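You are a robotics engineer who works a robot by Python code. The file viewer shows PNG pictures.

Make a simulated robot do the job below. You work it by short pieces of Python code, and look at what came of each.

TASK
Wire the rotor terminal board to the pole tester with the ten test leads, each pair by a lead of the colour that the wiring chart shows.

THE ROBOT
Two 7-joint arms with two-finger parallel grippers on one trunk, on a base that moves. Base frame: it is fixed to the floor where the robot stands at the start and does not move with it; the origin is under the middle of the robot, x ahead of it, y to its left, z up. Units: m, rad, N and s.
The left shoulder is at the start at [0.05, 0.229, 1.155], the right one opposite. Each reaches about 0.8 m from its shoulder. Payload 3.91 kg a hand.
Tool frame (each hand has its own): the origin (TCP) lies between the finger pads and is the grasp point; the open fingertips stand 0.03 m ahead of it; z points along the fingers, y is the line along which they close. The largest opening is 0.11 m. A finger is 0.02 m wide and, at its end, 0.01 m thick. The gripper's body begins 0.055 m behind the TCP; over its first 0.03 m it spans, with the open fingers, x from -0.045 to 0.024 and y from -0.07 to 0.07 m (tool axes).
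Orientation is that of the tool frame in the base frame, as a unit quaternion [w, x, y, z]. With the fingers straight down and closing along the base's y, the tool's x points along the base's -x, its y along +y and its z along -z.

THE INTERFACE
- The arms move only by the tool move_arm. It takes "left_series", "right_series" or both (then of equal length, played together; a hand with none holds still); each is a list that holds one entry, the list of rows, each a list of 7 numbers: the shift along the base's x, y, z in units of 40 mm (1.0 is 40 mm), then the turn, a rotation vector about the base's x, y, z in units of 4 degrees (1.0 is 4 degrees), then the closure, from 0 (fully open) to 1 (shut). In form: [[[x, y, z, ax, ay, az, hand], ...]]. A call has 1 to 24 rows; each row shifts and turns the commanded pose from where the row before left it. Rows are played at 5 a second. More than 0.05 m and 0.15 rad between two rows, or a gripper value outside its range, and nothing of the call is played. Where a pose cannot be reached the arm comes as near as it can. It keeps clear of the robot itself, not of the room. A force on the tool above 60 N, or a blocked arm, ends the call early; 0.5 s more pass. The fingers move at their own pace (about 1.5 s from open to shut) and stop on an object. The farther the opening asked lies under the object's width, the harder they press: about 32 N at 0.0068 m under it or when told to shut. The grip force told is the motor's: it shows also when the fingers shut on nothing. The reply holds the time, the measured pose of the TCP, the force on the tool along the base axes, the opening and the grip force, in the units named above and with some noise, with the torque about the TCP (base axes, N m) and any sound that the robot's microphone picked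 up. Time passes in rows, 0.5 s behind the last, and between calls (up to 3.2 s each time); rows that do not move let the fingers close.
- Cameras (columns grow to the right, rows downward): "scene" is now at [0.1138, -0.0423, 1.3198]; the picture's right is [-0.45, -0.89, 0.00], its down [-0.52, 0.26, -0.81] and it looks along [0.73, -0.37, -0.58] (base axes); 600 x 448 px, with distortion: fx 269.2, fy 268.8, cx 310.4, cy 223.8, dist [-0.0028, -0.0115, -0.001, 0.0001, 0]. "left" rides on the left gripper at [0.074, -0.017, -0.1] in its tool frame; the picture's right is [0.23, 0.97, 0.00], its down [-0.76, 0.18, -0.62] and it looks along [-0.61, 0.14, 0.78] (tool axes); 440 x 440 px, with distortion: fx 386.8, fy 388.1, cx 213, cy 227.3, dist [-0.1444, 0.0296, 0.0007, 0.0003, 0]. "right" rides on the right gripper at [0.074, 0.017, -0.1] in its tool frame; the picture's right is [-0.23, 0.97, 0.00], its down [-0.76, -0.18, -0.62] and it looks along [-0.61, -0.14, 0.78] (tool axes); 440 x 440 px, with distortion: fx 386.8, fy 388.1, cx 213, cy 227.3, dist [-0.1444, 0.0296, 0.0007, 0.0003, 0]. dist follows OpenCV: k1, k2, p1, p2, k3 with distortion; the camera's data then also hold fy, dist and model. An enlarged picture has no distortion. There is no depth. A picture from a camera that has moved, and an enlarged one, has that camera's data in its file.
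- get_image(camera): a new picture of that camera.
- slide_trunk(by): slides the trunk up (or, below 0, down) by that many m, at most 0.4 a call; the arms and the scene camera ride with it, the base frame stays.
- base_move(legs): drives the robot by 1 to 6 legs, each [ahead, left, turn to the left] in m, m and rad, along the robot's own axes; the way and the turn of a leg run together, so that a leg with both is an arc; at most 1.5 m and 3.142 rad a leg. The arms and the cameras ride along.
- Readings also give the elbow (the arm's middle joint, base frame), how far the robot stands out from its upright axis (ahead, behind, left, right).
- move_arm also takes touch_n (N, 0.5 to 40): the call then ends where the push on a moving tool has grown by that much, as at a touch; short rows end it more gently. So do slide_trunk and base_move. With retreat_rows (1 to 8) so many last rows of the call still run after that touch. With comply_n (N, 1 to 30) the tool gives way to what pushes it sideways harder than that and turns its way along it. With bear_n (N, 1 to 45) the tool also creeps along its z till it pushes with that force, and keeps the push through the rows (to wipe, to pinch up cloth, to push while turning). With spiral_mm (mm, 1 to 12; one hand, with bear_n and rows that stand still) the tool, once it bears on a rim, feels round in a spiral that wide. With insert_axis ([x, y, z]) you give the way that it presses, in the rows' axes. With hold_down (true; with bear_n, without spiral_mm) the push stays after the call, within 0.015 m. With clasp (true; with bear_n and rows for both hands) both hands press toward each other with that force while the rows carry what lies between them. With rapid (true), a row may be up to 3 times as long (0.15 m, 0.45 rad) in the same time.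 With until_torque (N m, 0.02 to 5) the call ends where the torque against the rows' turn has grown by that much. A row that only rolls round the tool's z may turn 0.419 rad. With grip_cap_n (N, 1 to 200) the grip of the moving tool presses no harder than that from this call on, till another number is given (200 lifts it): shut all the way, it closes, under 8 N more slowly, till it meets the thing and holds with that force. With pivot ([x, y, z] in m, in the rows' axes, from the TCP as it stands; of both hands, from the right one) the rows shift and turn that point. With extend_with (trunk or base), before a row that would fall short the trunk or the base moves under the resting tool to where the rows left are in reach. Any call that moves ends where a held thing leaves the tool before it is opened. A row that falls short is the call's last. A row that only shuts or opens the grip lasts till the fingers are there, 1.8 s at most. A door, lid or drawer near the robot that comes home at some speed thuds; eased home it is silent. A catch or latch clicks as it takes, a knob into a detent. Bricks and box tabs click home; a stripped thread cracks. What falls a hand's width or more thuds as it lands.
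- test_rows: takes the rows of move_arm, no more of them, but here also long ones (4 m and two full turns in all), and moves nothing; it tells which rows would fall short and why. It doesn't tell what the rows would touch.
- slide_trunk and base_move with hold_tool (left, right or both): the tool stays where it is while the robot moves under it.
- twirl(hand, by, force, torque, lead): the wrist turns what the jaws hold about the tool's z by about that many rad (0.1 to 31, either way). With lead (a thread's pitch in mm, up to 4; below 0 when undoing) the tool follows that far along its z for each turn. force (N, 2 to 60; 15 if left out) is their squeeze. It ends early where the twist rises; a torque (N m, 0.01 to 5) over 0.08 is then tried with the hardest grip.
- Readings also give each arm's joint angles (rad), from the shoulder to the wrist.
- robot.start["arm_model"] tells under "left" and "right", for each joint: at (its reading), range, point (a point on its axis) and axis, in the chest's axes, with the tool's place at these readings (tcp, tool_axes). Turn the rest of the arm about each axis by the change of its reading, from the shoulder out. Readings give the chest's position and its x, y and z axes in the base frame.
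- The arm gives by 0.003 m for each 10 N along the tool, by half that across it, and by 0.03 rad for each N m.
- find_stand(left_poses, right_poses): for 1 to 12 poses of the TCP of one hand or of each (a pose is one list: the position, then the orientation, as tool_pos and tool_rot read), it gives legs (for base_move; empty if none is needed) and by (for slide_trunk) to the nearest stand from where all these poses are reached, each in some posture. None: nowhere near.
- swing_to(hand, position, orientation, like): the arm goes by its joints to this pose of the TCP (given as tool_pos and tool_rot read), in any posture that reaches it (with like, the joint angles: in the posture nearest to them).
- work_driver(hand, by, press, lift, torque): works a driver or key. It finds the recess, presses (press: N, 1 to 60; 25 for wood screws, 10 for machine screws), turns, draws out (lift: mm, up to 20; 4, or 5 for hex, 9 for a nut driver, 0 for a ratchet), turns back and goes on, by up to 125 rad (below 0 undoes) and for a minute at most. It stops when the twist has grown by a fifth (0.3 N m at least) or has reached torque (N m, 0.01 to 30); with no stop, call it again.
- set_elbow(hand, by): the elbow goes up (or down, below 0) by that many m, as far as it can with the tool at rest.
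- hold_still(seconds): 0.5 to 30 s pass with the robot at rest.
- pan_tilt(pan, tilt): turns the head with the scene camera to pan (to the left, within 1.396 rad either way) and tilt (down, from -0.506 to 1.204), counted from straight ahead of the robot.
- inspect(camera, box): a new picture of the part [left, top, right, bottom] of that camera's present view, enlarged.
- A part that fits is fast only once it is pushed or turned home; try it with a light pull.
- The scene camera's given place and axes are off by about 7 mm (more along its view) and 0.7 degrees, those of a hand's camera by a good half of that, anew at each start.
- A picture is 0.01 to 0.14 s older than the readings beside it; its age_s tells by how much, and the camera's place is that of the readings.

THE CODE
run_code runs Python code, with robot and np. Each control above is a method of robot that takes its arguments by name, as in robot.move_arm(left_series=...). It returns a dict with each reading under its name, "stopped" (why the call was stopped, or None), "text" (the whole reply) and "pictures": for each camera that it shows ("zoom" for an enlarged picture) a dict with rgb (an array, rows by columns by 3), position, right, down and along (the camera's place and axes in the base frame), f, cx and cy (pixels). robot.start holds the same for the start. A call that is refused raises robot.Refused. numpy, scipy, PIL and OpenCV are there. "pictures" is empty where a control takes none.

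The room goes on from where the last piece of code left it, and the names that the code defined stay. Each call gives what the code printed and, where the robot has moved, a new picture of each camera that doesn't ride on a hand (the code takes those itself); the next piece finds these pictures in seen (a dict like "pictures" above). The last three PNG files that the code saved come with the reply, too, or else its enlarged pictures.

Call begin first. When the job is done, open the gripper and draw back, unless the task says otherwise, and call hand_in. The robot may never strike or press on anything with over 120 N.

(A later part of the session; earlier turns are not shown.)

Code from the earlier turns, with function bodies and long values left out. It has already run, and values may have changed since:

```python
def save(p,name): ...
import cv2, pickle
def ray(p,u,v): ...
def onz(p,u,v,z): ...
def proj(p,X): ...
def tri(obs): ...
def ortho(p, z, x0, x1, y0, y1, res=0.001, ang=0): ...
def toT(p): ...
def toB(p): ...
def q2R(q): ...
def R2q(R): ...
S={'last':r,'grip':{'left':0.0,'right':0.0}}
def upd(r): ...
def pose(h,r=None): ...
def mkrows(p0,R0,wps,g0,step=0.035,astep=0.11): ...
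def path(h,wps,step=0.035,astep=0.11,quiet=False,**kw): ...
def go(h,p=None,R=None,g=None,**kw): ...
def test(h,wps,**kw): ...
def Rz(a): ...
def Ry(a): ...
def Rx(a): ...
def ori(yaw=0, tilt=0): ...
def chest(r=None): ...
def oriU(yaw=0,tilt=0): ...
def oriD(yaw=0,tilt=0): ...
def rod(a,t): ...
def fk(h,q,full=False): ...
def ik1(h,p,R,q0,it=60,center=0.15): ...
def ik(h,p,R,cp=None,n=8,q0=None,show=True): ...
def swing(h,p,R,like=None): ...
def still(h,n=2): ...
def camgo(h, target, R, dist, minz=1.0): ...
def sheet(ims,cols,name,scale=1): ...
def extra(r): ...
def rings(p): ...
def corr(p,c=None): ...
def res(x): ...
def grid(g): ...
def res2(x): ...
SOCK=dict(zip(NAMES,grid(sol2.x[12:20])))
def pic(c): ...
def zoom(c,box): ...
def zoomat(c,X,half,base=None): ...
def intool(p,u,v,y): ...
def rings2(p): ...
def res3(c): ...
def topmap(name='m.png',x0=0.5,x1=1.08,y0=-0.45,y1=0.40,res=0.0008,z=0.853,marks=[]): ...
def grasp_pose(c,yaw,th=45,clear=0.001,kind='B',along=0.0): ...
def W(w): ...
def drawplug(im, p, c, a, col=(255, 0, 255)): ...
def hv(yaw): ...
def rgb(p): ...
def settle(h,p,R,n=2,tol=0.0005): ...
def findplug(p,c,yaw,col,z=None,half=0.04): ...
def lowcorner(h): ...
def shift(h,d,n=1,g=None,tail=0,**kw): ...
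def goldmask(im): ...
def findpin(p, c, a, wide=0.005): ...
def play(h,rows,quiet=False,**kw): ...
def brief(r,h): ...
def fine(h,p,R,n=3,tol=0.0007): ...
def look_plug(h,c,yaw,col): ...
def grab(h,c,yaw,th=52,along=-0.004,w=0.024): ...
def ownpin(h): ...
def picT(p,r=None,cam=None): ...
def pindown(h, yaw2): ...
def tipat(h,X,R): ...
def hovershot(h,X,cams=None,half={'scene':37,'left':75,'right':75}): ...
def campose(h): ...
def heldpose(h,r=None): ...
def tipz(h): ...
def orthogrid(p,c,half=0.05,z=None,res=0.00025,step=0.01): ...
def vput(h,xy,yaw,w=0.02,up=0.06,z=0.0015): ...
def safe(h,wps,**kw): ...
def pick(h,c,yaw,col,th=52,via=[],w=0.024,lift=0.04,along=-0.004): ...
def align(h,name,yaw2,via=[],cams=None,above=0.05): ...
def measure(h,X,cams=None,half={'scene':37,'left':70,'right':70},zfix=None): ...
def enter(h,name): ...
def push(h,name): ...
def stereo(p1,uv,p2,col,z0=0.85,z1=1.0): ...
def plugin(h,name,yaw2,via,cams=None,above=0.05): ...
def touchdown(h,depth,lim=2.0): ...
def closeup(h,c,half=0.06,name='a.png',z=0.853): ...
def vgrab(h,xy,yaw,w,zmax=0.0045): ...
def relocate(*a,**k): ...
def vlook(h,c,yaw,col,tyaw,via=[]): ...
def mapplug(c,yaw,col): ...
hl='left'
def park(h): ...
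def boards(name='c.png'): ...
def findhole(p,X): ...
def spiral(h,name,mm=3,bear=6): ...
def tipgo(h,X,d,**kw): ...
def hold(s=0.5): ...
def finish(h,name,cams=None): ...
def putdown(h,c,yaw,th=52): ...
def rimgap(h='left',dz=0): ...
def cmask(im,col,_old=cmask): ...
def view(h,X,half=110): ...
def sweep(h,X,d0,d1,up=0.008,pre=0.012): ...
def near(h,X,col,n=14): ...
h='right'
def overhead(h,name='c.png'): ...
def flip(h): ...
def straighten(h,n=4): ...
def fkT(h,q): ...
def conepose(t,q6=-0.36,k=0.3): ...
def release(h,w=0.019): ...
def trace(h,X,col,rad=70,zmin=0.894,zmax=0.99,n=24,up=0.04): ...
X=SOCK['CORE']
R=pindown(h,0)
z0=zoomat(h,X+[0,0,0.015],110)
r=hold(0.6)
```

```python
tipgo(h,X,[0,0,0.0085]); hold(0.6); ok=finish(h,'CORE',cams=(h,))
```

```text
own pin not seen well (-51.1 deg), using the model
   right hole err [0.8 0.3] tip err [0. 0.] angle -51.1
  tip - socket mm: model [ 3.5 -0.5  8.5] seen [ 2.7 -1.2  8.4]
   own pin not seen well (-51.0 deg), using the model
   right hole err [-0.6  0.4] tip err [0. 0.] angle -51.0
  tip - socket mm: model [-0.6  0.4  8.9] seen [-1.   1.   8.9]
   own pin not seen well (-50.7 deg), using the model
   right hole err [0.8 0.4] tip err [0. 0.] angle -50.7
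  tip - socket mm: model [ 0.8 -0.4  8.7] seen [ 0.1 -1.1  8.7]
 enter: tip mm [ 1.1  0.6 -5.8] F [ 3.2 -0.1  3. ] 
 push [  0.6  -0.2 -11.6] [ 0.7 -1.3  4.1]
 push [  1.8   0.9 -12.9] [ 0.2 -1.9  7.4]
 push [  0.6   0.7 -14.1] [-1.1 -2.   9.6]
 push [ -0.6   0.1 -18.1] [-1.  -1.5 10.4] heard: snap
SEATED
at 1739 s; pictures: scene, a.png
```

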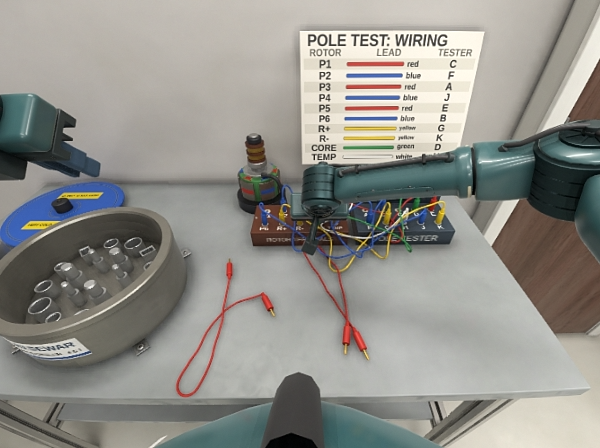

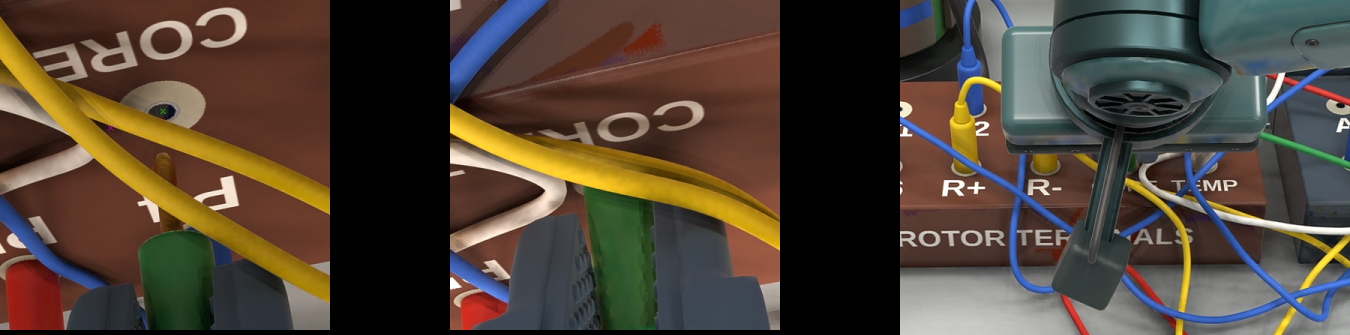

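```python
release(h)
Rr=pose(h)[1]
safe(h,[([0.76,-0.08,1.07],Rr),([0.70,-0.38,1.06],oriU(-172,-25))],quiet=True); hold(0.5); print(S['last']['right_joint angles'])
boards(); topmap()
```

```text
F before opening [ 4.5 -0.6  4.2]
[1.997, 1.433, -1.778, 1.965, 1.543, -1.349, 0.393]
at 1750 s; pictures: scene, c.png, m.png
```

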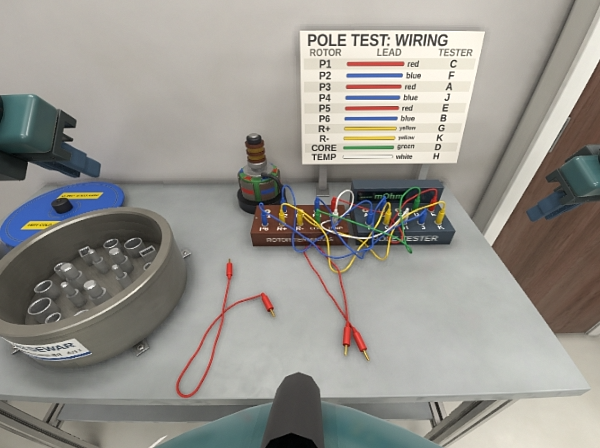

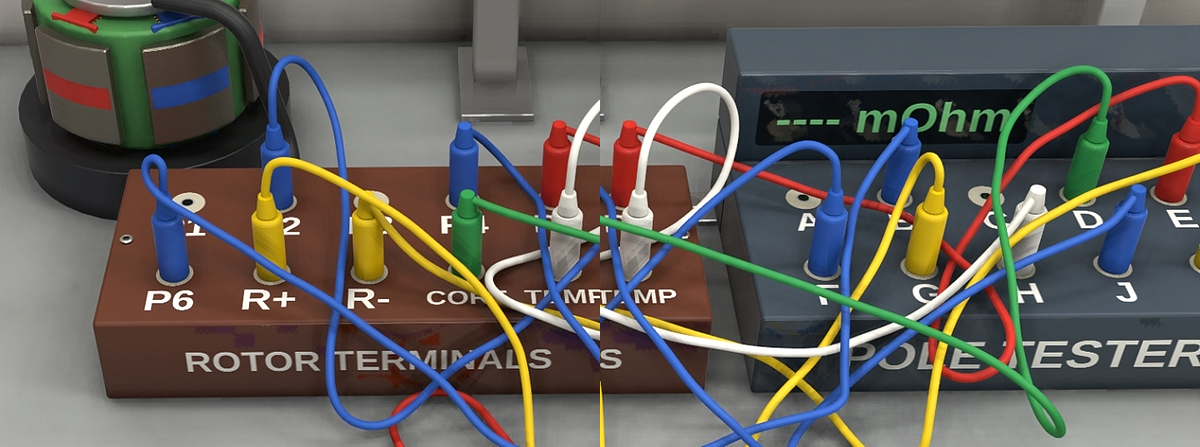

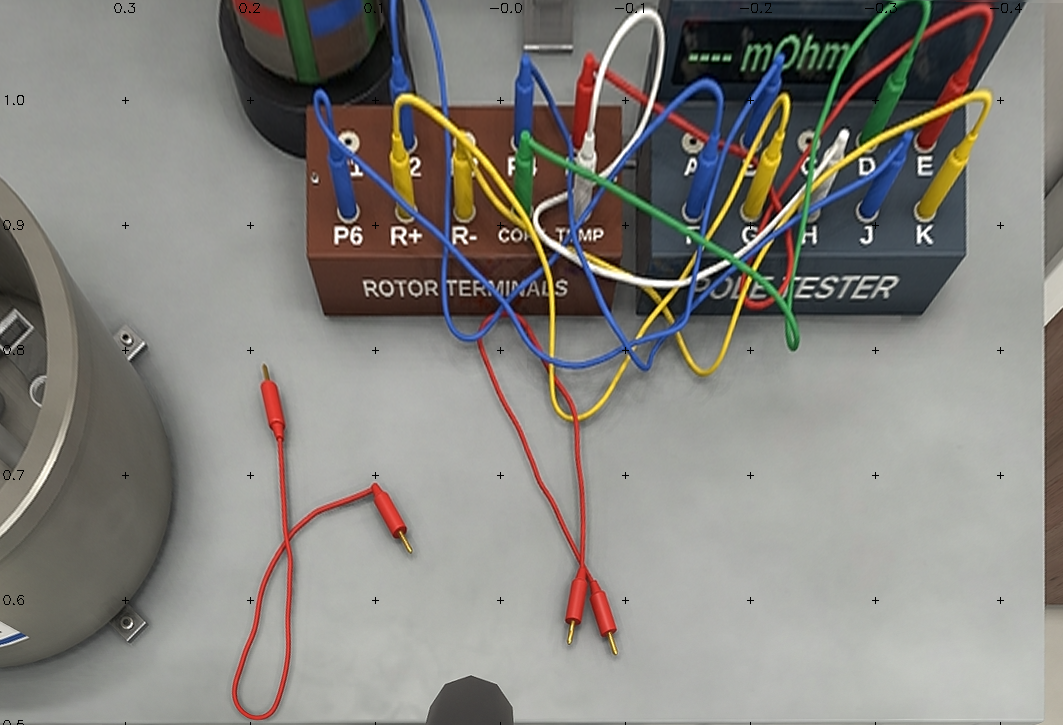

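```python
cb,yb=mapplug([0.668,0.087],-150,'red'); ca,ya=mapplug([0.76,0.185],8,'red')
pb,Rb=grasp_pose(cb,yb,52); pa,Ra=grasp_pose(ca,ya,52)
print('b'); ik(hl,pb,Rb,n=14); print('a'); ik(h,pa,Ra,n=14)
for y2 in (14,-5,-24):
    R1=pindown(hl,y2); p1=tipat(hl,SOCK['P1'],R1); print('P1',y2); ik(hl,p1,R1)
    t=test(hl,[([0.70,0.2,1.1],oriU(-70,20)),([0.69,0.12,1.0],oriU(-140,30)),(pb+[0,0,0.06],Rb),(pb,Rb),(pb+[0,0,0.06],Rb),([0.72,0.1,1.0],oriU(180,-15)),(p1+[-0.08,0,0.08],R1),(p1,R1)],step=0.15,astep=0.45); print(t['text'])
Rc=pindown(h,10); pc=tipat(h,SOCK['C'],Rc)
t=test(h,[([0.68,-0.2,1.05],oriU(260,5)),([0.7,0.05,1.03],oriU(330,30)),(pa+[0,0,0.06],Ra),(pa,Ra),(pa+[0,0,0.06],Ra),([0.70,0.05,0.98],oriU(320,25)),([0.72,-0.12,1.0],oriU(245,0)),(pc+[-0.08,0,0.08],Rc),(pc,Rc)],step=0.2,astep=0.5); print(t['text'])
```

```text
plug [0.6686 0.0886] yaw -151.1 len 0.0355 wid 0.0126
plug [0.7525 0.1805] yaw 12.8 len 0.0421 wid 0.0129
b
   left [ 1.3   0.43 -1.64  1.12 -0.88  1.66 -1.99] margin 0.35 elbow [0.59 0.35 1.08] cur
   left [ 1.19  0.42 -1.43  1.12  2.11 -1.74  1.21] margin 0.27 elbow [0.58 0.35 1.05] 
a
   right [ 1.08 -0.15 -1.59  1.4   0.18 -1.37 -1.7 ] margin 0.25 elbow [ 0.57 -0.16  1.01] 
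   right [ 1.45 -0.23 -1.99  1.4  -2.6   1.23  1.83] margin 0.17 elbow [ 0.6  -0.13  1.11] 
   right [ 0.4  -0.39 -0.87  1.4   2.63  1.24  0.71] margin 0.01 elbow [ 0.42 -0.09  0.9 ] 
P1 14
   left [ 1.63  0.31 -1.85  1.34 -2.13  1.18 -1.67] margin 0.71 elbow [0.61 0.31 1.17] cur
   left [ 1.37  0.33 -1.45  1.34  0.74 -1.38  1.3 ] margin 0.63 elbow [0.6  0.32 1.1 ] 
   left [ 1.11  0.25 -1.03  1.34  0.43 -1.53  1.07] margin 0.47 elbow [0.58 0.3  1.03] 
every row is in reach
P1 -5
   left [ 1.29  0.45 -1.33  1.43  0.79 -1.22  0.93] margin 0.78 elbow [0.58 0.35 1.08] 
   left [ 1.6   0.45 -1.8   1.43 -2.11  1.   -2.02] margin 0.75 elbow [0.59 0.35 1.16] 
   left [ 1.1   0.37 -1.02  1.43  0.61 -1.35  0.77] margin 0.65 elbow [0.57 0.33 1.03] 
every row is in reach
P1 -24
   left [ 1.26  0.52 -1.27  1.41  0.99 -1.07  0.48] margin 0.93 elbow [0.57 0.38 1.08] 
   left [ 0.99  0.38 -0.81  1.41  0.74 -1.29  0.28] margin 0.72 elbow [0.56 0.34 1.01] 
   left [ 1.6   0.54 -1.79  1.41 -1.9   0.8  -2.5 ] margin 0.51 elbow [0.58 0.38 1.16] 
every row is in reach
every row is in reach
at 1750 s; pictures: scene, 2803_zoom.png, 2805_zoom.png
```

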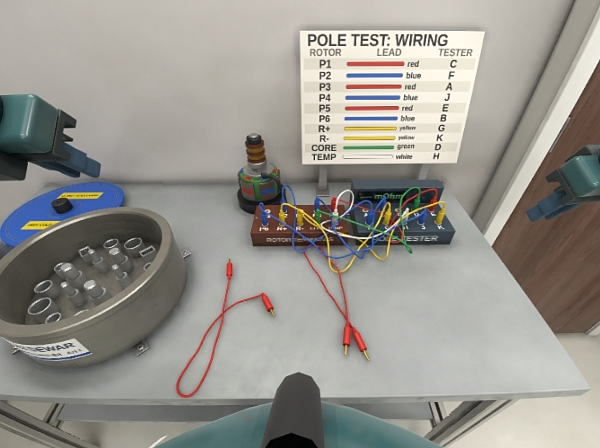

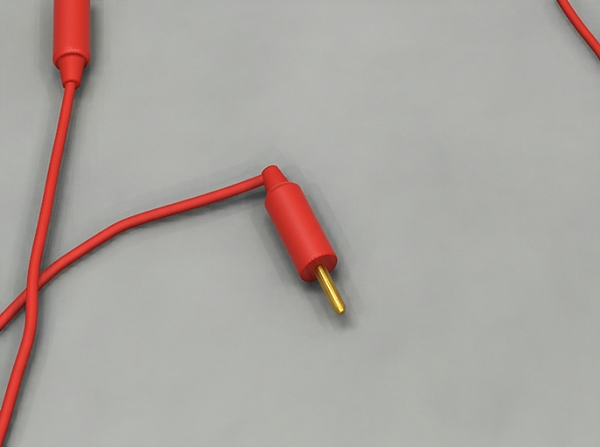

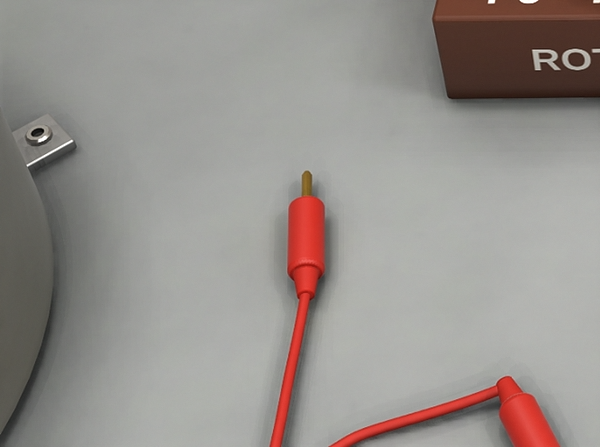

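```python
s=ik(hl,pb,Rb,show=False)[0]; c_,cR=chest(); pts=c_+fk(hl,s[0],True)[2]@cR.T; print(pts.round(3)); print('wrist-motor',np.linalg.norm(pts[5][:2]-[1.01,0.15]).round(3))
safe(hl,[([0.70,0.2,1.1],oriU(-70,20)),([0.68,0.11,1.02],oriU(-140,30),W(0.045)),(pb+[0,0,0.10],Rb)],quiet=True); hold(0.5); print(S['last']['left_joint angles'],rimgap())
```

```text
[[0.305 0.174 1.157]
 [0.305 0.239 1.157]
 [0.387 0.276 1.134]
 [0.585 0.346 1.077]
 [0.667 0.3   1.049]
 [0.813 0.168 0.994]
 [0.775 0.147 0.96 ]]
wrist-motor 0.198
[1.339, 0.469, -1.377, 1.237, -0.909, 1.824, -1.763] 0.12505650368973842
at 1757 s; pictures: scene
```

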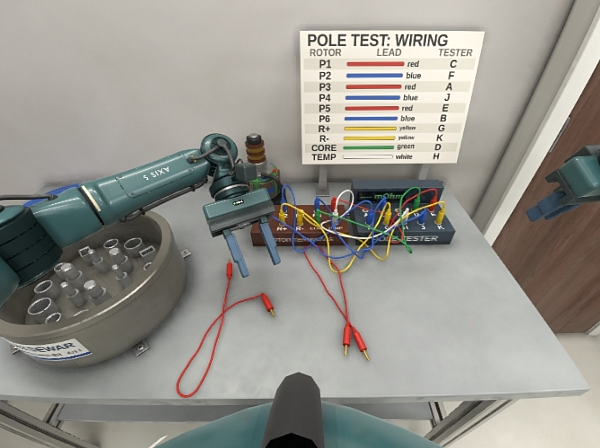

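```python
r=upd(robot.set_elbow(hand='left',by=0.04)); print(r['left_joint angles'],toT(r['left_elbow']).round(3),rimgap())
safe(hl,[(pb+[0,0,0.04],Rb)],quiet=True,step=0.015,touch_n=8); r=hold(0.5); print(r['left_joint angles'],toT(r['left_elbow']).round(3),rimgap(),rimgap(dz=-0.04))
```

```text
[1.473, 0.478, -1.616, 1.237, -0.756, 1.73, -1.85] [0.588 0.362 1.13 ] 0.14093769911292184
[1.396, 0.459, -1.676, 1.208, -0.801, 1.658, -1.927] [0.588 0.354 1.105] 0.0973818862507557 0.059217161956338166
at 1762 s; pictures: scene
```

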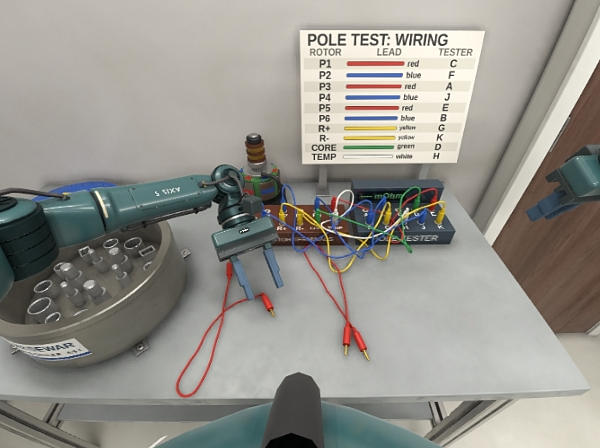

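```python
r=upd(robot.set_elbow(hand='left',by=0.025)); print(toT(r['left_elbow']).round(3),rimgap())
ims=pick(hl,cb,yb,'red',along=-0.005); print(S['last']['left_joint angles']); sheet(ims,2,'b.png')
```

```text
[0.591 0.352 1.134] 0.10786459192771326
plug [0.6672 0.0875] yaw -150.8 len 0.0378 wid 0.0127
 by tip [0.6664 0.0871] diff mm [0.3 0.1]
touch: corner z 0.8500 F [-0.5 -1.6  2.5]
left t 1772.8 p [0.6877 0.1003 0.8749] z [-0.689 -0.385 -0.614] y [-0.489  0.872  0.002] F [-0.9  1.9  4.2] w 0.0115 gf 31.9 
held (array([-0.0007,  0.0006,  0.0327]), array([0.6141, 0.    , 0.7892])) tip px [335.6  53. ] [ 0.148 -0.989] corner ahead 0.0044
left t 1774.0 p [0.6878 0.1007 0.913 ] z [-0.686 -0.385 -0.617] y [-0.49   0.872 -0.   ] F [-0.   0.1  0. ] w 0.0115 gf 32.3 
own tip px (array([335.6,  53. ]), array([ 0.149, -0.989]), np.float64(0.0136)) pred [335.6  53. ]
[1.471, 0.435, -1.836, 1.155, -0.686, 1.621, -2.021]
at 1774 s; pictures: scene, b.png
```

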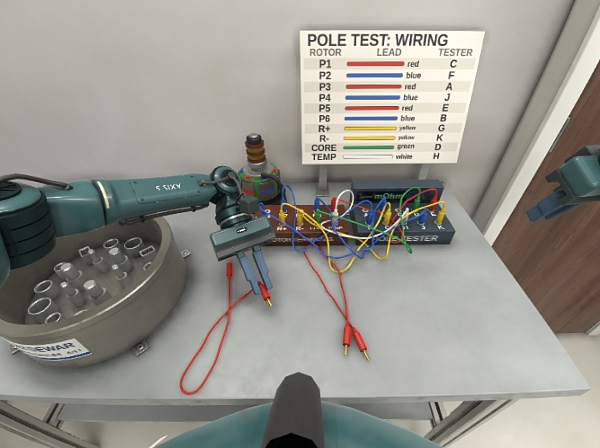

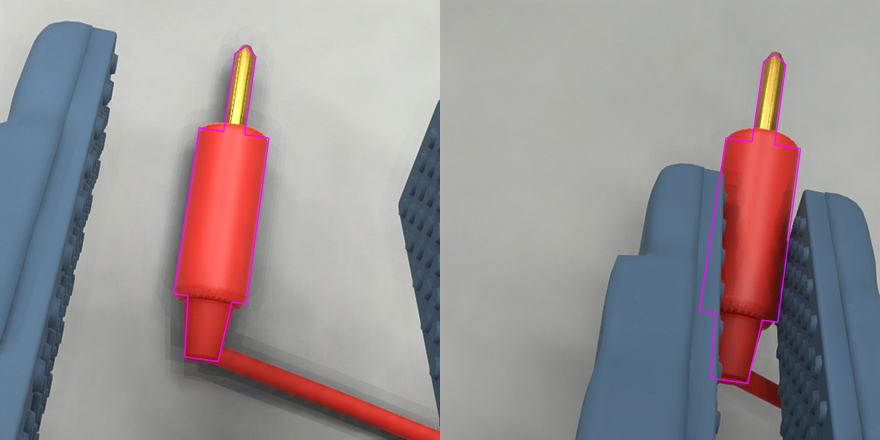

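```python
for c_t,y_t in (([0.66,-0.20],-60),([0.66,-0.22],-75),([0.66,-0.17],-50)):
    p_,R_=grasp_pose(c_t,y_t,52); print(c_t,y_t); ik(h,p_,R_,n=10); ik(hl,p_,R_,n=10)
for y2 in (-20,-10,12):
    R_=pindown(hl,y2); print('C left',y2); ik(hl,tipat(hl,SOCK['C'],R_),R_,cp=chest()[0]+[0.02,-0.13,0])
topmap(x0=0.48,x1=0.9,y0=-0.3,y1=0.3,res=0.0007)
```

```text
[0.66, -0.2] -60
   right [ 1.69  0.28 -2.27  2.02  1.1  -1.79 -0.27] margin 0.21 elbow [ 0.6  -0.29  1.18] cur
   right [ 0.03 -0.19 -0.45  2.02 -1.11 -1.78 -2.1 ] margin 0.21 elbow [ 0.33 -0.15  0.86] 
   right [-0.   -0.25 -0.41  2.02  1.99  1.72  1.01] margin 0.15 elbow [ 0.32 -0.14  0.86] 
   right [ 1.58  0.35 -2.16  2.02 -2.14  1.9   2.81] margin 0.11 elbow [ 0.6  -0.31  1.15] 
   left [ 1.28  0.06 -1.81  1.7   0.44 -0.75 -2.04] margin 0.46 elbow [0.6  0.24 1.06] cur
   left [ 0.99  0.09 -1.53  1.7  -2.7   0.88  0.73] margin 0.16 elbow [0.57 0.24 0.99] 
   left [ 0.14 -0.37 -0.68  1.7   0.12 -1.19  2.75] margin 0.03 elbow [0.36 0.11 0.88] 
[0.66, -0.22] -75
   right [ 1.69  0.29 -2.26  1.89  1.27 -1.8  -0.19] margin 0.21 elbow [ 0.6  -0.3   1.18] cur
   right [ 0.11 -0.28 -0.34  1.89 -1.22 -1.86 -1.99] margin 0.13 elbow [ 0.35 -0.13  0.86] 
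   right [ 0.1  -0.31 -0.31  1.89  1.89  1.82  1.13] margin 0.09 elbow [ 0.35 -0.12  0.87] 
   right [ 1.62  0.34 -2.18  1.89 -1.94  1.88  2.92] margin 0.08 elbow [ 0.6  -0.31  1.16] 
   left [ 1.02  0.07 -1.49  1.57 -2.32  0.71  0.25] margin 0.47 elbow [0.57 0.24 1.  ] 
   left [ 1.54 -0.04 -2.07  1.56  0.61 -0.32 -2.04] margin 0.36 elbow [0.61 0.2  1.14] cur
   left [ 0.35 -0.28 -0.73  1.56  0.47 -1.2   2.64] margin 0.12 elbow [0.42 0.14 0.89] 
   left [ 1.81 -0.25 -2.39  1.56  2.8   0.26  2.45] margin 0.06 elbow [0.6  0.14 1.21] 
[0.66, -0.17] -50
   right [-0.   -0.15 -0.55  2.06 -1.04 -1.75 -2.15] margin 0.26 elbow [ 0.32 -0.17  0.85] 
   right [ 1.68  0.22 -2.27  2.06  1.01 -1.79 -0.32] margin 0.22 elbow [ 0.61 -0.27  1.18] cur
   right [-0.05 -0.23 -0.5   2.06  2.04  1.66  0.95] margin 0.18 elbow [ 0.31 -0.14  0.86] 
   right [ 1.58  0.29 -2.17  2.06 -2.22  1.89  2.75] margin 0.12 elbow [ 0.6  -0.3   1.15] 
   left [ 1.17  0.12 -1.74  1.81  0.31 -0.97 -1.96] margin 0.52 elbow [0.59 0.25 1.03] cur
   left [ 1.1   0.13 -1.67  1.81 -2.84  0.99  1.1 ] margin 0.02 elbow [0.58 0.26 1.02] 
   left [-0.   -0.4  -0.66  1.81 -0.07 -1.17  2.82] margin 0.00 elbow [0.32 0.1  0.88] 
C left -20
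   left [ 1.35 -0.02 -1.4   1.09  0.82 -1.15  0.83] margin 0.38 elbow [0.63 0.08 1.09] 
   left [ 1.59 -0.03 -1.8   1.09 -1.99  0.94 -2.15] margin 0.37 elbow [0.63 0.08 1.16] cur
C left -10
   left [ 1.37 -0.09 -1.43  1.04  0.76 -1.23  1.03] margin 0.32 elbow [0.63 0.06 1.1 ] 
   left [ 1.59 -0.1  -1.81  1.04 -2.04  1.04 -1.96] margin 0.31 elbow [0.63 0.06 1.16] cur
C left 12
   left [ 1.41 -0.29 -1.47  0.76  0.72 -1.37  1.33] margin 0.11 elbow [ 0.61 -0.    1.11] 
   left [ 1.57 -0.3  -1.82  0.76 -2.06  1.25 -1.71] margin 0.10 elbow [ 0.61 -0.01  1.15] cur
at 1774 s; pictures: m.png
```

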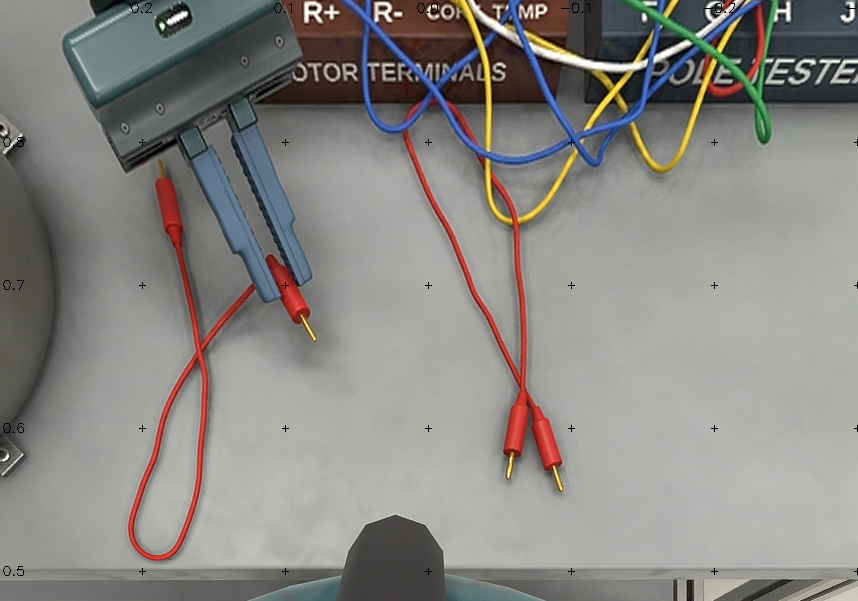

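```python
safe(hl,[([0.68,0.05,0.93],oriU(-150,30)),([0.67,-0.05,0.94],oriU(-150,10))],quiet=True,step=0.015); hold(0.5)
topmap(x0=0.48,x1=0.9,y0=-0.3,y1=0.3,res=0.0007); print(S['last']['left_joint angles']); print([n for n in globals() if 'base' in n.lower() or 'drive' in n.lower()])
```

```text
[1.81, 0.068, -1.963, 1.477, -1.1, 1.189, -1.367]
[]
at 1778 s; pictures: scene, m.png
```

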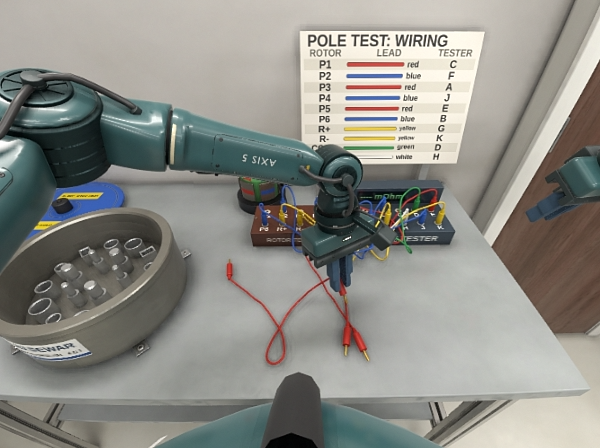

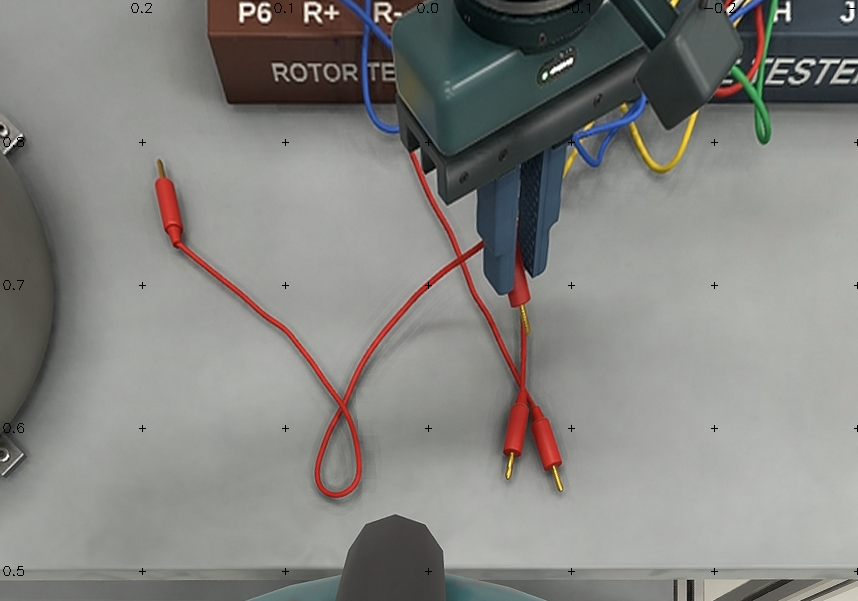

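```python
safe(hl,[([0.68,-0.05,0.98],oriU(-160,0))],quiet=True,step=0.015)
r=upd(robot.base_move(legs=[[0.0,-0.17,0.0]])); print(r['stopped'],chest()[0],pose(hl)[0],pose(h)[0], r['robot x, y, heading'] if 'robot x, y, heading' in r else ''); hold(0.8)
topmap(x0=0.48,x1=0.9,y0=-0.3,y1=0.3,res=0.0007)
```

```text
None [ 0.2513 -0.1626  1.1583] [ 0.677  -0.2223  0.9771] [ 0.7007 -0.5509  1.0617] [0.1713, -0.2471, -0.401]
at 1783 s; pictures: scene, m.png
```

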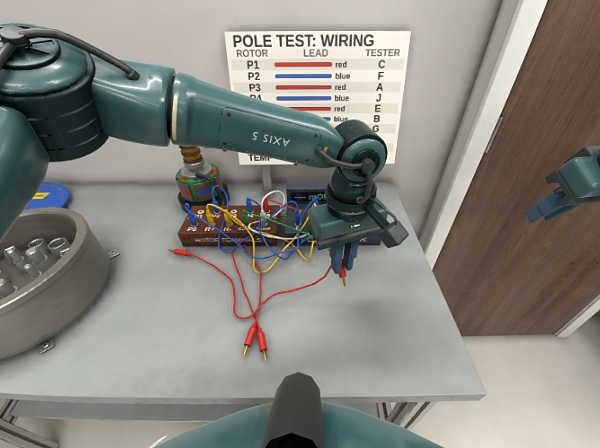

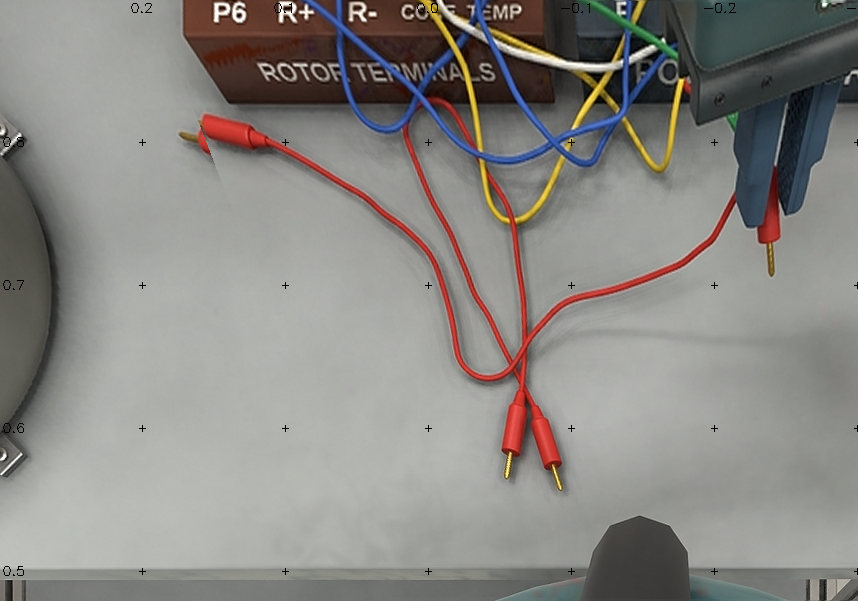

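```python
X=SOCK['C']; R=pindown(hl,-10)
safe(hl,[([0.72,-0.22,1.01],oriU(180,-20)),(tipat(hl,X+[-0.13,0.0,0.10],R),R)],quiet=True,step=0.02); hold(0.6); z0=zoomat('scene',X+[0,0,0.02],45)
safe(hl,[(tipat(hl,X+[-0.075,0.0,0.095],R),R)],quiet=True,step=0.02); hold(0.6); print(S['last']['left_joint angles'])
sheet([cv2.resize(rgb(pic(hl)),(448,448)),zoomat('scene',X+[0,0,0.02],45)],2,'a.png'); sheet([z0,zoom('scene',[150,160,400,340])],2,'b.png')
```

```text
[2.049, 0.037, -2.053, 1.461, -1.702, 0.967, -1.78]
at 1789 s; pictures: scene, a.png, b.png
```

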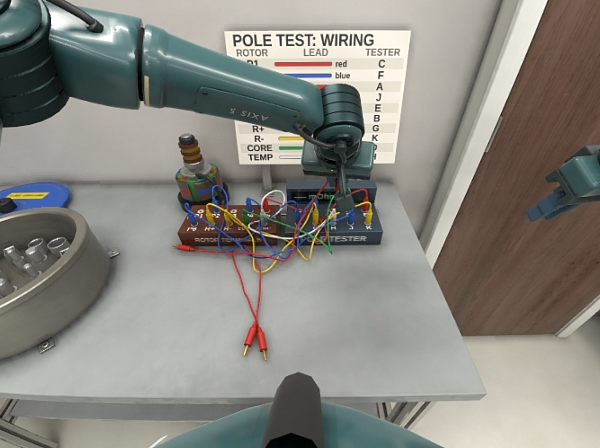

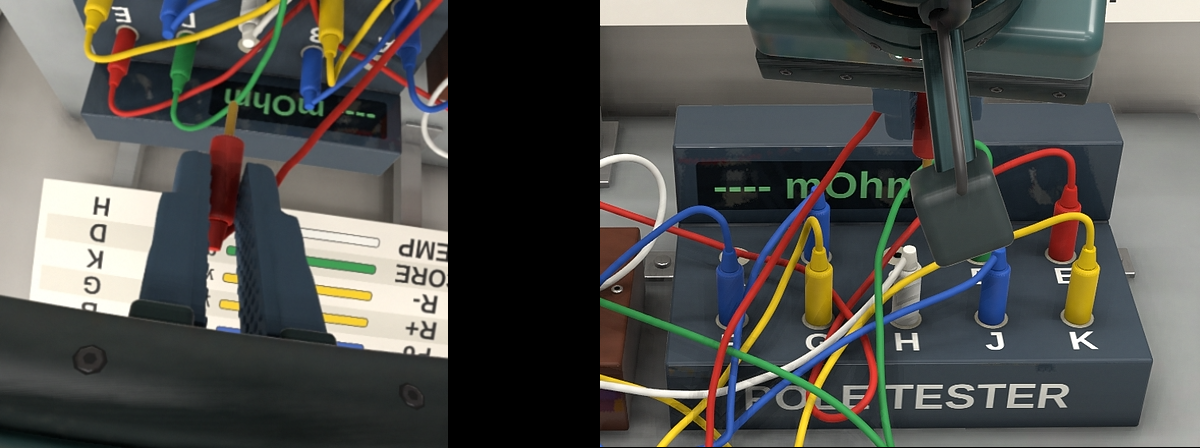

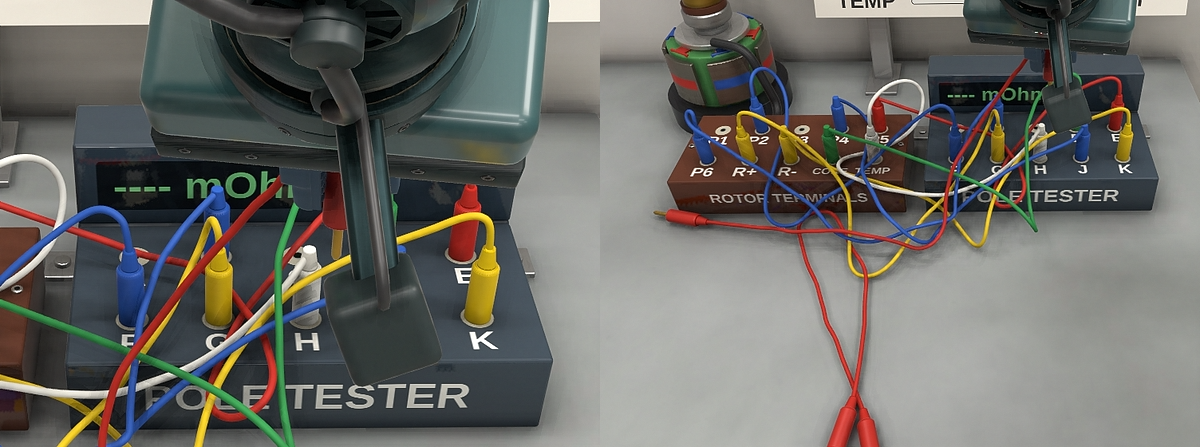

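```python
safe(hl,[(tipat(hl,X+[-0.11,-0.05,0.085],R),R)],quiet=True,step=0.02); hold(0.6)
for col in ('green','red'):
    t=trace(hl,X,col,rad=120,n=20,up=0.035,zmax=0.99); t=t[(np.abs(t[:,1])<45)&(t[:,0]<24)&(t[:,0]>-70)]; print(col); print(t)
sheet([zoomat(hl,X+[0,0,0.03],110),zoomat('scene',X+[0,0,0.02],37)],2,'a.png')
```

```text
green
[[  7. -15.  53.]
 [-10. -40.  60.]
 [  6.  -8.  47.]
 [ 22.  25.  33.]
 [ 19.  25.  35.]
 [ 17.  25.  37.]
 [ 21.  24.  32.]
 [  6.  25.  42.]
 [  6.  19.  41.]
 [  4.  19.  42.]
 [ -8.  20.  51.]
 [ 18.  24.  32.]
 [  2.  25.  43.]
 [ -3.  25.  47.]
 [ -8.  26.  50.]
 [  5.  19.  40.]
 [  2.  20.  42.]
 [-12.  21.  51.]
 [ 20.  24.  28.]
 [ -4.  26.  44.]
 [ -8.  26.  47.]
 [-12.  26.  50.]
 [ -8.  -7.  46.]
 [-20.  -5.  54.]
 [  1.  20.  39.]
 [-20.  21.  53.]
 [-24.  21.  56.]
 [-28.  21.  58.]
 [ 10.  -0.  31.]
 [ -6.   1.  42.]
 [-13.   5.  40.]
 [-28.   6.  50.]
 [-64.  10.  75.]
 [-66.  10.  77.]
 [-69.  10.  79.]
 [-18.   6.  39.]
 [-63.  11.  71.]
 [-65.  11.  72.]
 [-66.  11.  73.]
 [-23.   7.  39.]
 [-25.   9.  37.]
 [-39.  13.  34.]
 [-47.  15.  32.]
 [-67.  15.  28.]]
red
[[  2. -36.  44.]
 [  2. -31.  40.]
 [-22. -34.  54.]
 [  0. -23.  36.]
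 [-26. -28.  52.]
 [-27. -25.  51.]
 [-35. -21.  52.]
 [ -7.  -9.  29.]
 [ -9.  -7.  29.]
 [-12.  -4.  27.]
 [-15.  -3.  26.]
 [-42.  -8.  44.]
 [-40.  -6.  42.]
 [-19.   2.  24.]
 [-17.   3.  19.]
 [-41.  16.  19.]]
at 1790 s; pictures: scene, a.png
```

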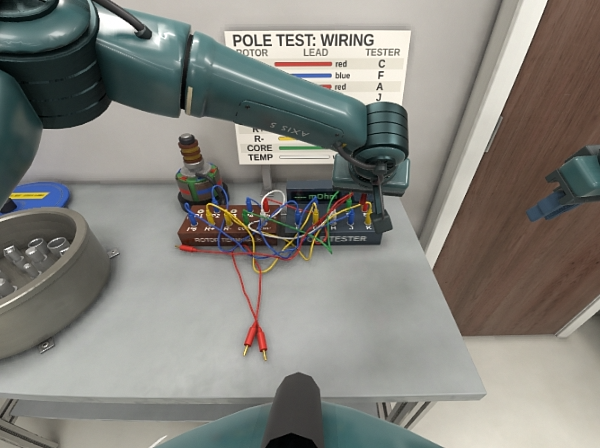

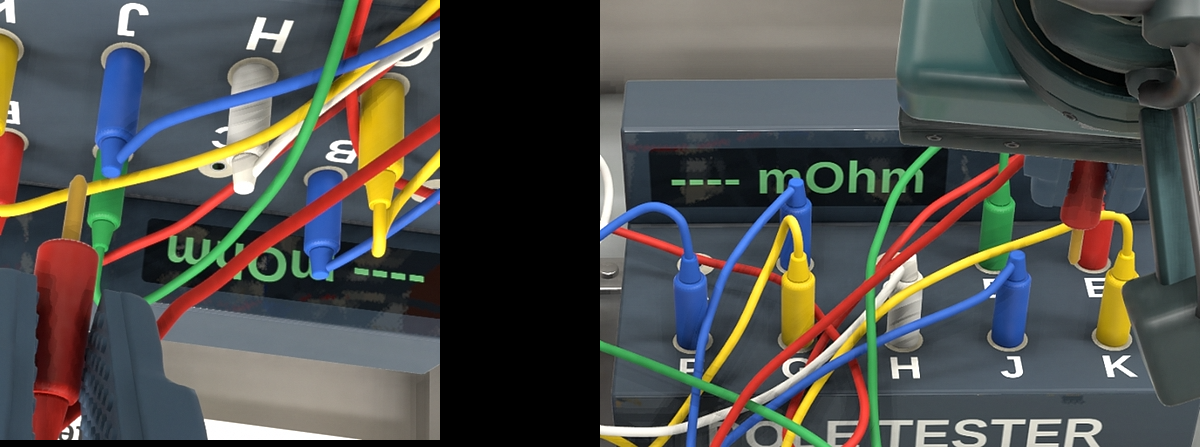

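```python
R=pindown(hl,7)
print(test(hl,[(tipat(hl,X+[-0.03,0.012,0.095],R),R),(tipat(hl,X+[0.010,0.013,0.08],R),R),(tipat(hl,X+[0.010,0.013,0.01],R),R),(tipat(hl,X+[0,0,-0.02],R),R)])['text'])
r=safe(hl,[(tipat(hl,X+[-0.06,0.005,0.10],R),R),(tipat(hl,X+[0.0,0.013,0.095],R),R),(tipat(hl,X+[0.009,0.013,0.075],R),R)],quiet=True,step=0.015); hold(0.5); print(S['last']['left_joint angles'])
r=safe(hl,[(tipat(hl,X+[0.009,0.013,0.03],R),R)],quiet=True,step=0.008,touch_n=5); r=hold(0.6); print(((tipz(hl)-X)*1000).round(1),toT(r['left_force']).round(1)); view(hl,X,130)
```

```text
every row is in reach
[1.868, -0.161, -2.077, 0.911, -1.639, 1.082, -1.854]
[11.1 14.3 30.5] [-0.7  0.9  0. ]
at 1797 s; pictures: scene, a.png
```

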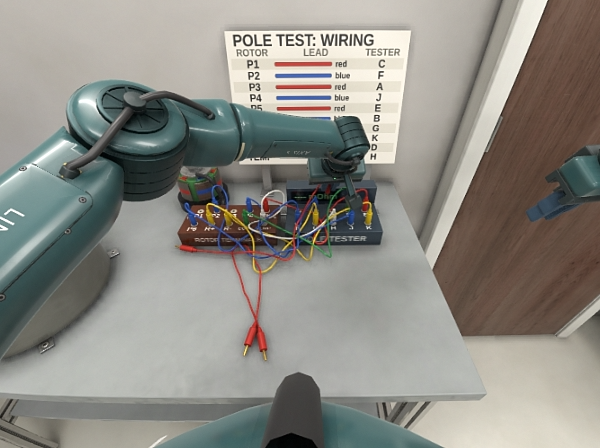

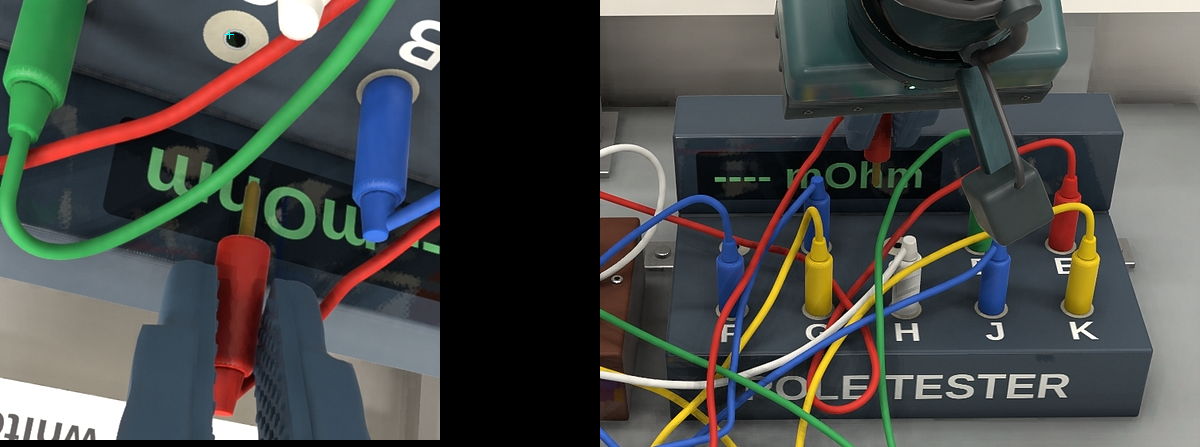

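```python
r=tipgo(hl,X,[0.008,0.011,0.009],touch_n=5); r=hold(0.6); print(((tipz(hl)-X)*1000).round(1),toT(r['left_force']).round(1)); z0=zoomat(hl,X+[0,0,0.02],130)
r=tipgo(hl,X,[0,0,0.008],touch_n=5); r=hold(0.6); print(((tipz(hl)-X)*1000).round(1),toT(r['left_force']).round(1)); view(hl,X,120); sheet([z0],1,'b.png')
```

```text
[7.3 8.1 6. ] [-0.4 -1.3 -0.4]
[-0.9  0.4  9.5] [ 0.2 -0.1 -0.4]
at 1801 s; pictures: scene, a.png, b.png
```

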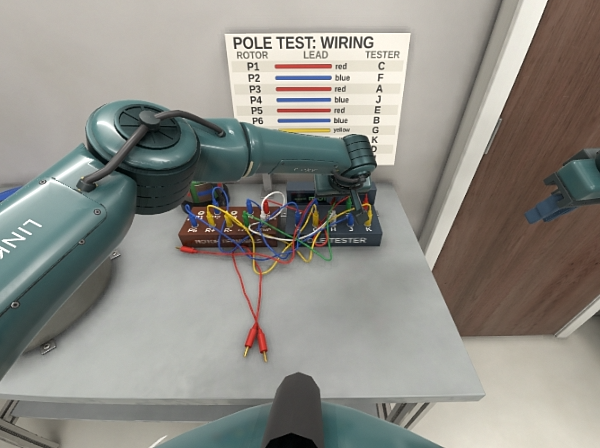

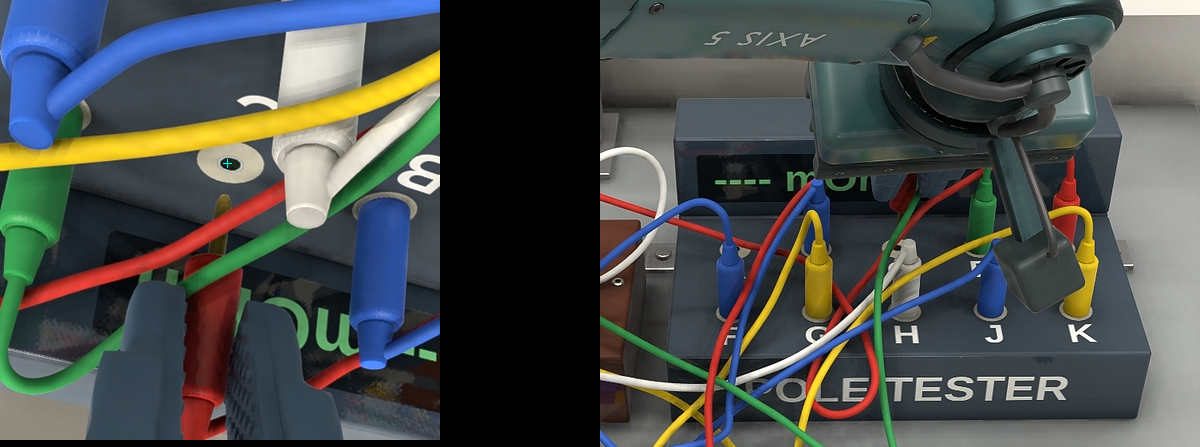

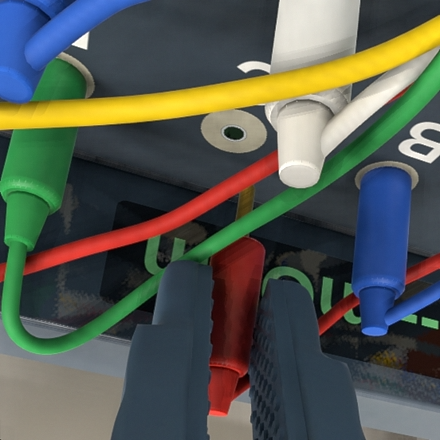

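```python
ok=finish(hl,'C',cams=(hl,))
```

```text
own pin not seen well (-0.0 deg), using the model
   left hole err [0.9 0.2] tip err [0. 0.] angle -0.0
  tip - socket mm: model [-0.9  0.4  9.5] seen [-0.8 -0.4  9.4]
   own pin not seen well (0.0 deg), using the model
   left hole err [1.6 0.6] tip err [0. 0.] angle 0.0
  tip - socket mm: model [0.3 1.3 9.4] seen [ 0.1 -0.4  9.3]
 enter: tip mm [ 0.4  1.5 -6.4] F [-0.   0.5  3. ] 
 push [  1.3   1.2 -12.7] [0.5 1.  3.9]
 push [  1.1   1.1 -13.8] [-0.3  1.1  6.9]
 push [  0.4   1.6 -15.4] [-1.3  1.   9.3]
 push [  1.4   0.9 -18.4] [0.8 1.7 8.1] heard: snap
 push [  2.4   0.5 -20.2] [-1.4  1.9 12.9]
SEATED
at 1811 s; pictures: scene, a.png
```

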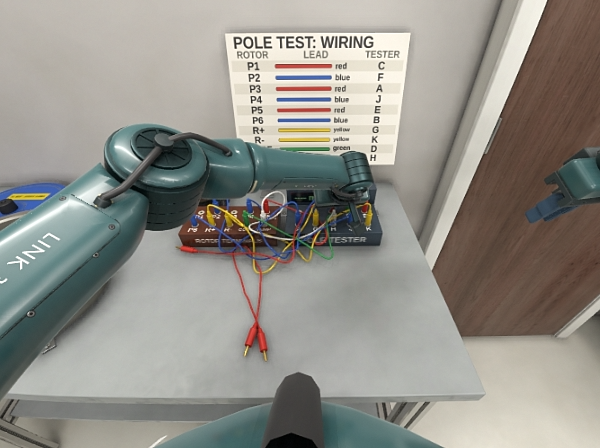

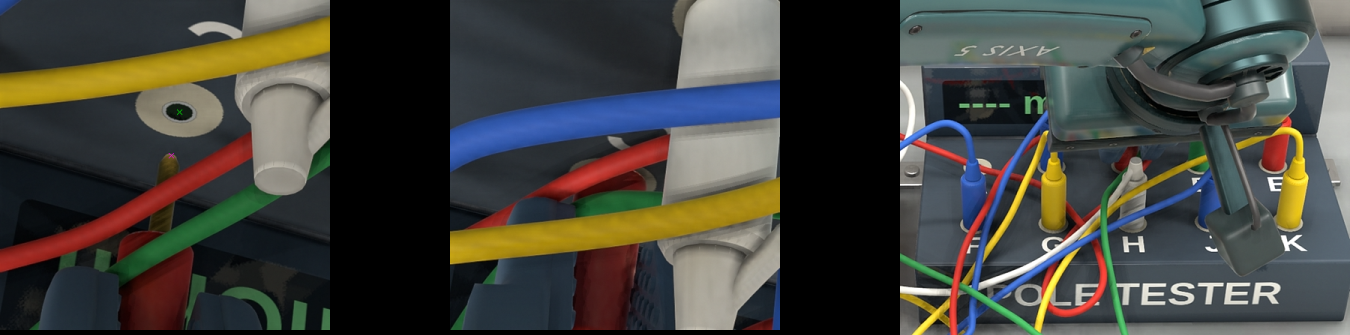

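```python
release(hl)
Rr=pose(hl)[1]
safe(hl,[([0.80,-0.17,1.08],Rr),([0.70,0.0,1.12],oriU(-150,0))],quiet=True); hold(0.5); z0=zoomat('scene',SOCK['C']+[0,0,0.02],37)
r=upd(robot.base_move(legs=[[0.0,0.19,0.0]])); print(r['stopped'],chest()[0],pose(hl)[0],pose(h)[0]); hold(0.5)
safe(hl,[([0.68,0.30,1.16],oriU(-60,30))],quiet=True); hold(0.5); print(S['last']['left_joint angles'],rimgap())
sheet([z0],1,'a.png'); topmap()
```

```text
F before opening [3.2 0.9 5.8]
None [0.253  0.0311 1.162 ] [0.6992 0.192  1.1202] [ 0.7009 -0.3588  1.0607]
[2.323, 1.232, -1.895, 1.892, -1.028, 1.372, -0.361] 0.3061965687345556
at 1829 s; pictures: scene, a.png, m.png
```

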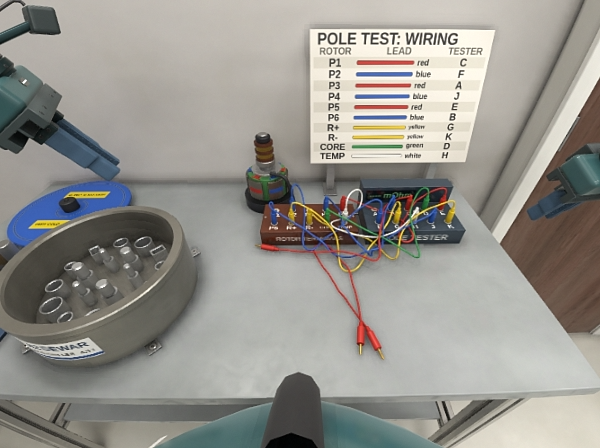

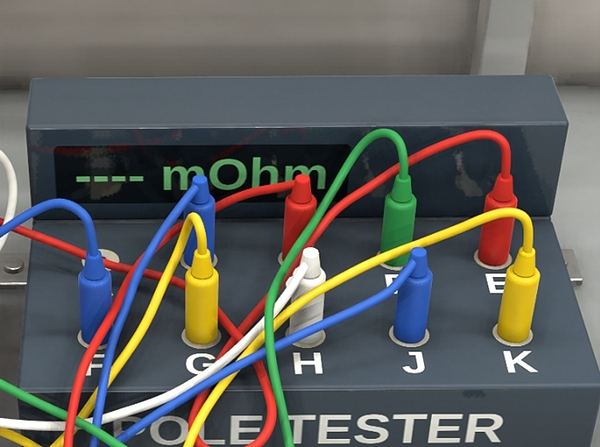

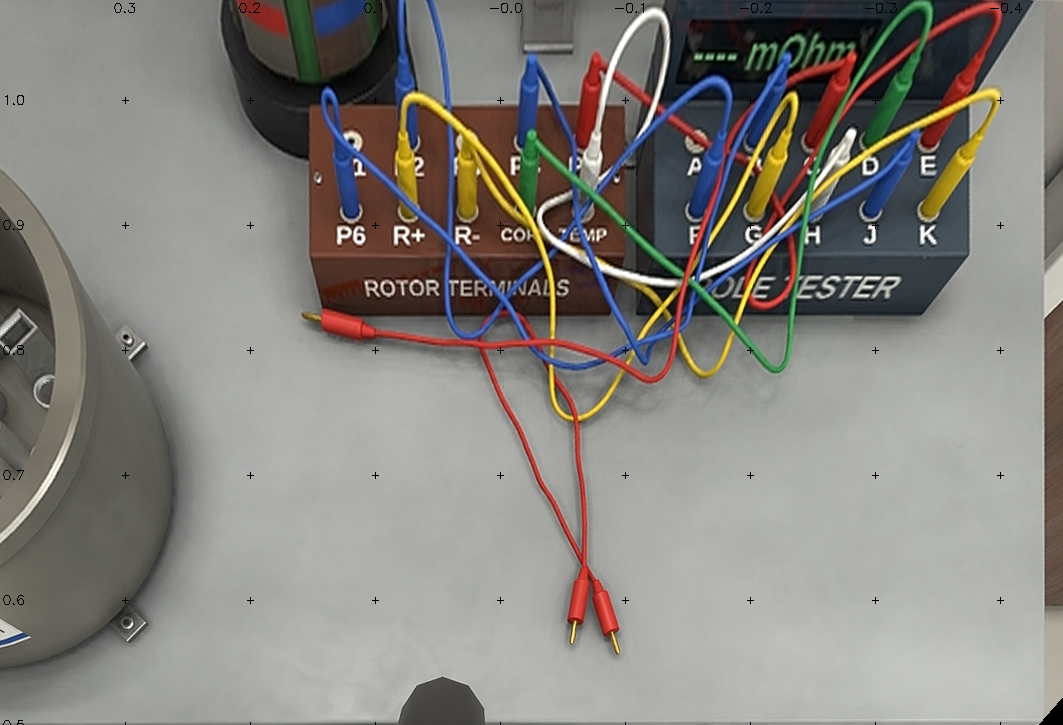

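```python
o=mapplug([0.818,0.126],78,'red'); print(o)
safe(hl,[([0.76,0.22,1.06],oriU(-90,15),W(0.02)),([0.80,0.19,0.98],oriU(-95,15))],quiet=True); hold(0.6); print(S['last']['left_joint angles'],rimgap())
pb_,zA=closeup(hl,[0.825,0.15],half=0.05,z=0.853)
c2,yaw2,im=look_plug(hl,o[0],o[1],'red')
```

```text
plug [0.8168 0.1233] yaw 73.2 len 0.0423 wid 0.0175
(array([0.8171, 0.1244]), np.float64(73.19509695249803))
[1.827, 0.593, -1.967, 1.365, -1.087, 1.227, -1.007] 0.19743023231173085
plug [0.8171 0.1243] yaw 74.8 len 0.0309 wid 0.0126
 by tip [0.8168 0.1239] diff mm [-0.6 -1.6]
at 1832 s; pictures: scene, a.png
```

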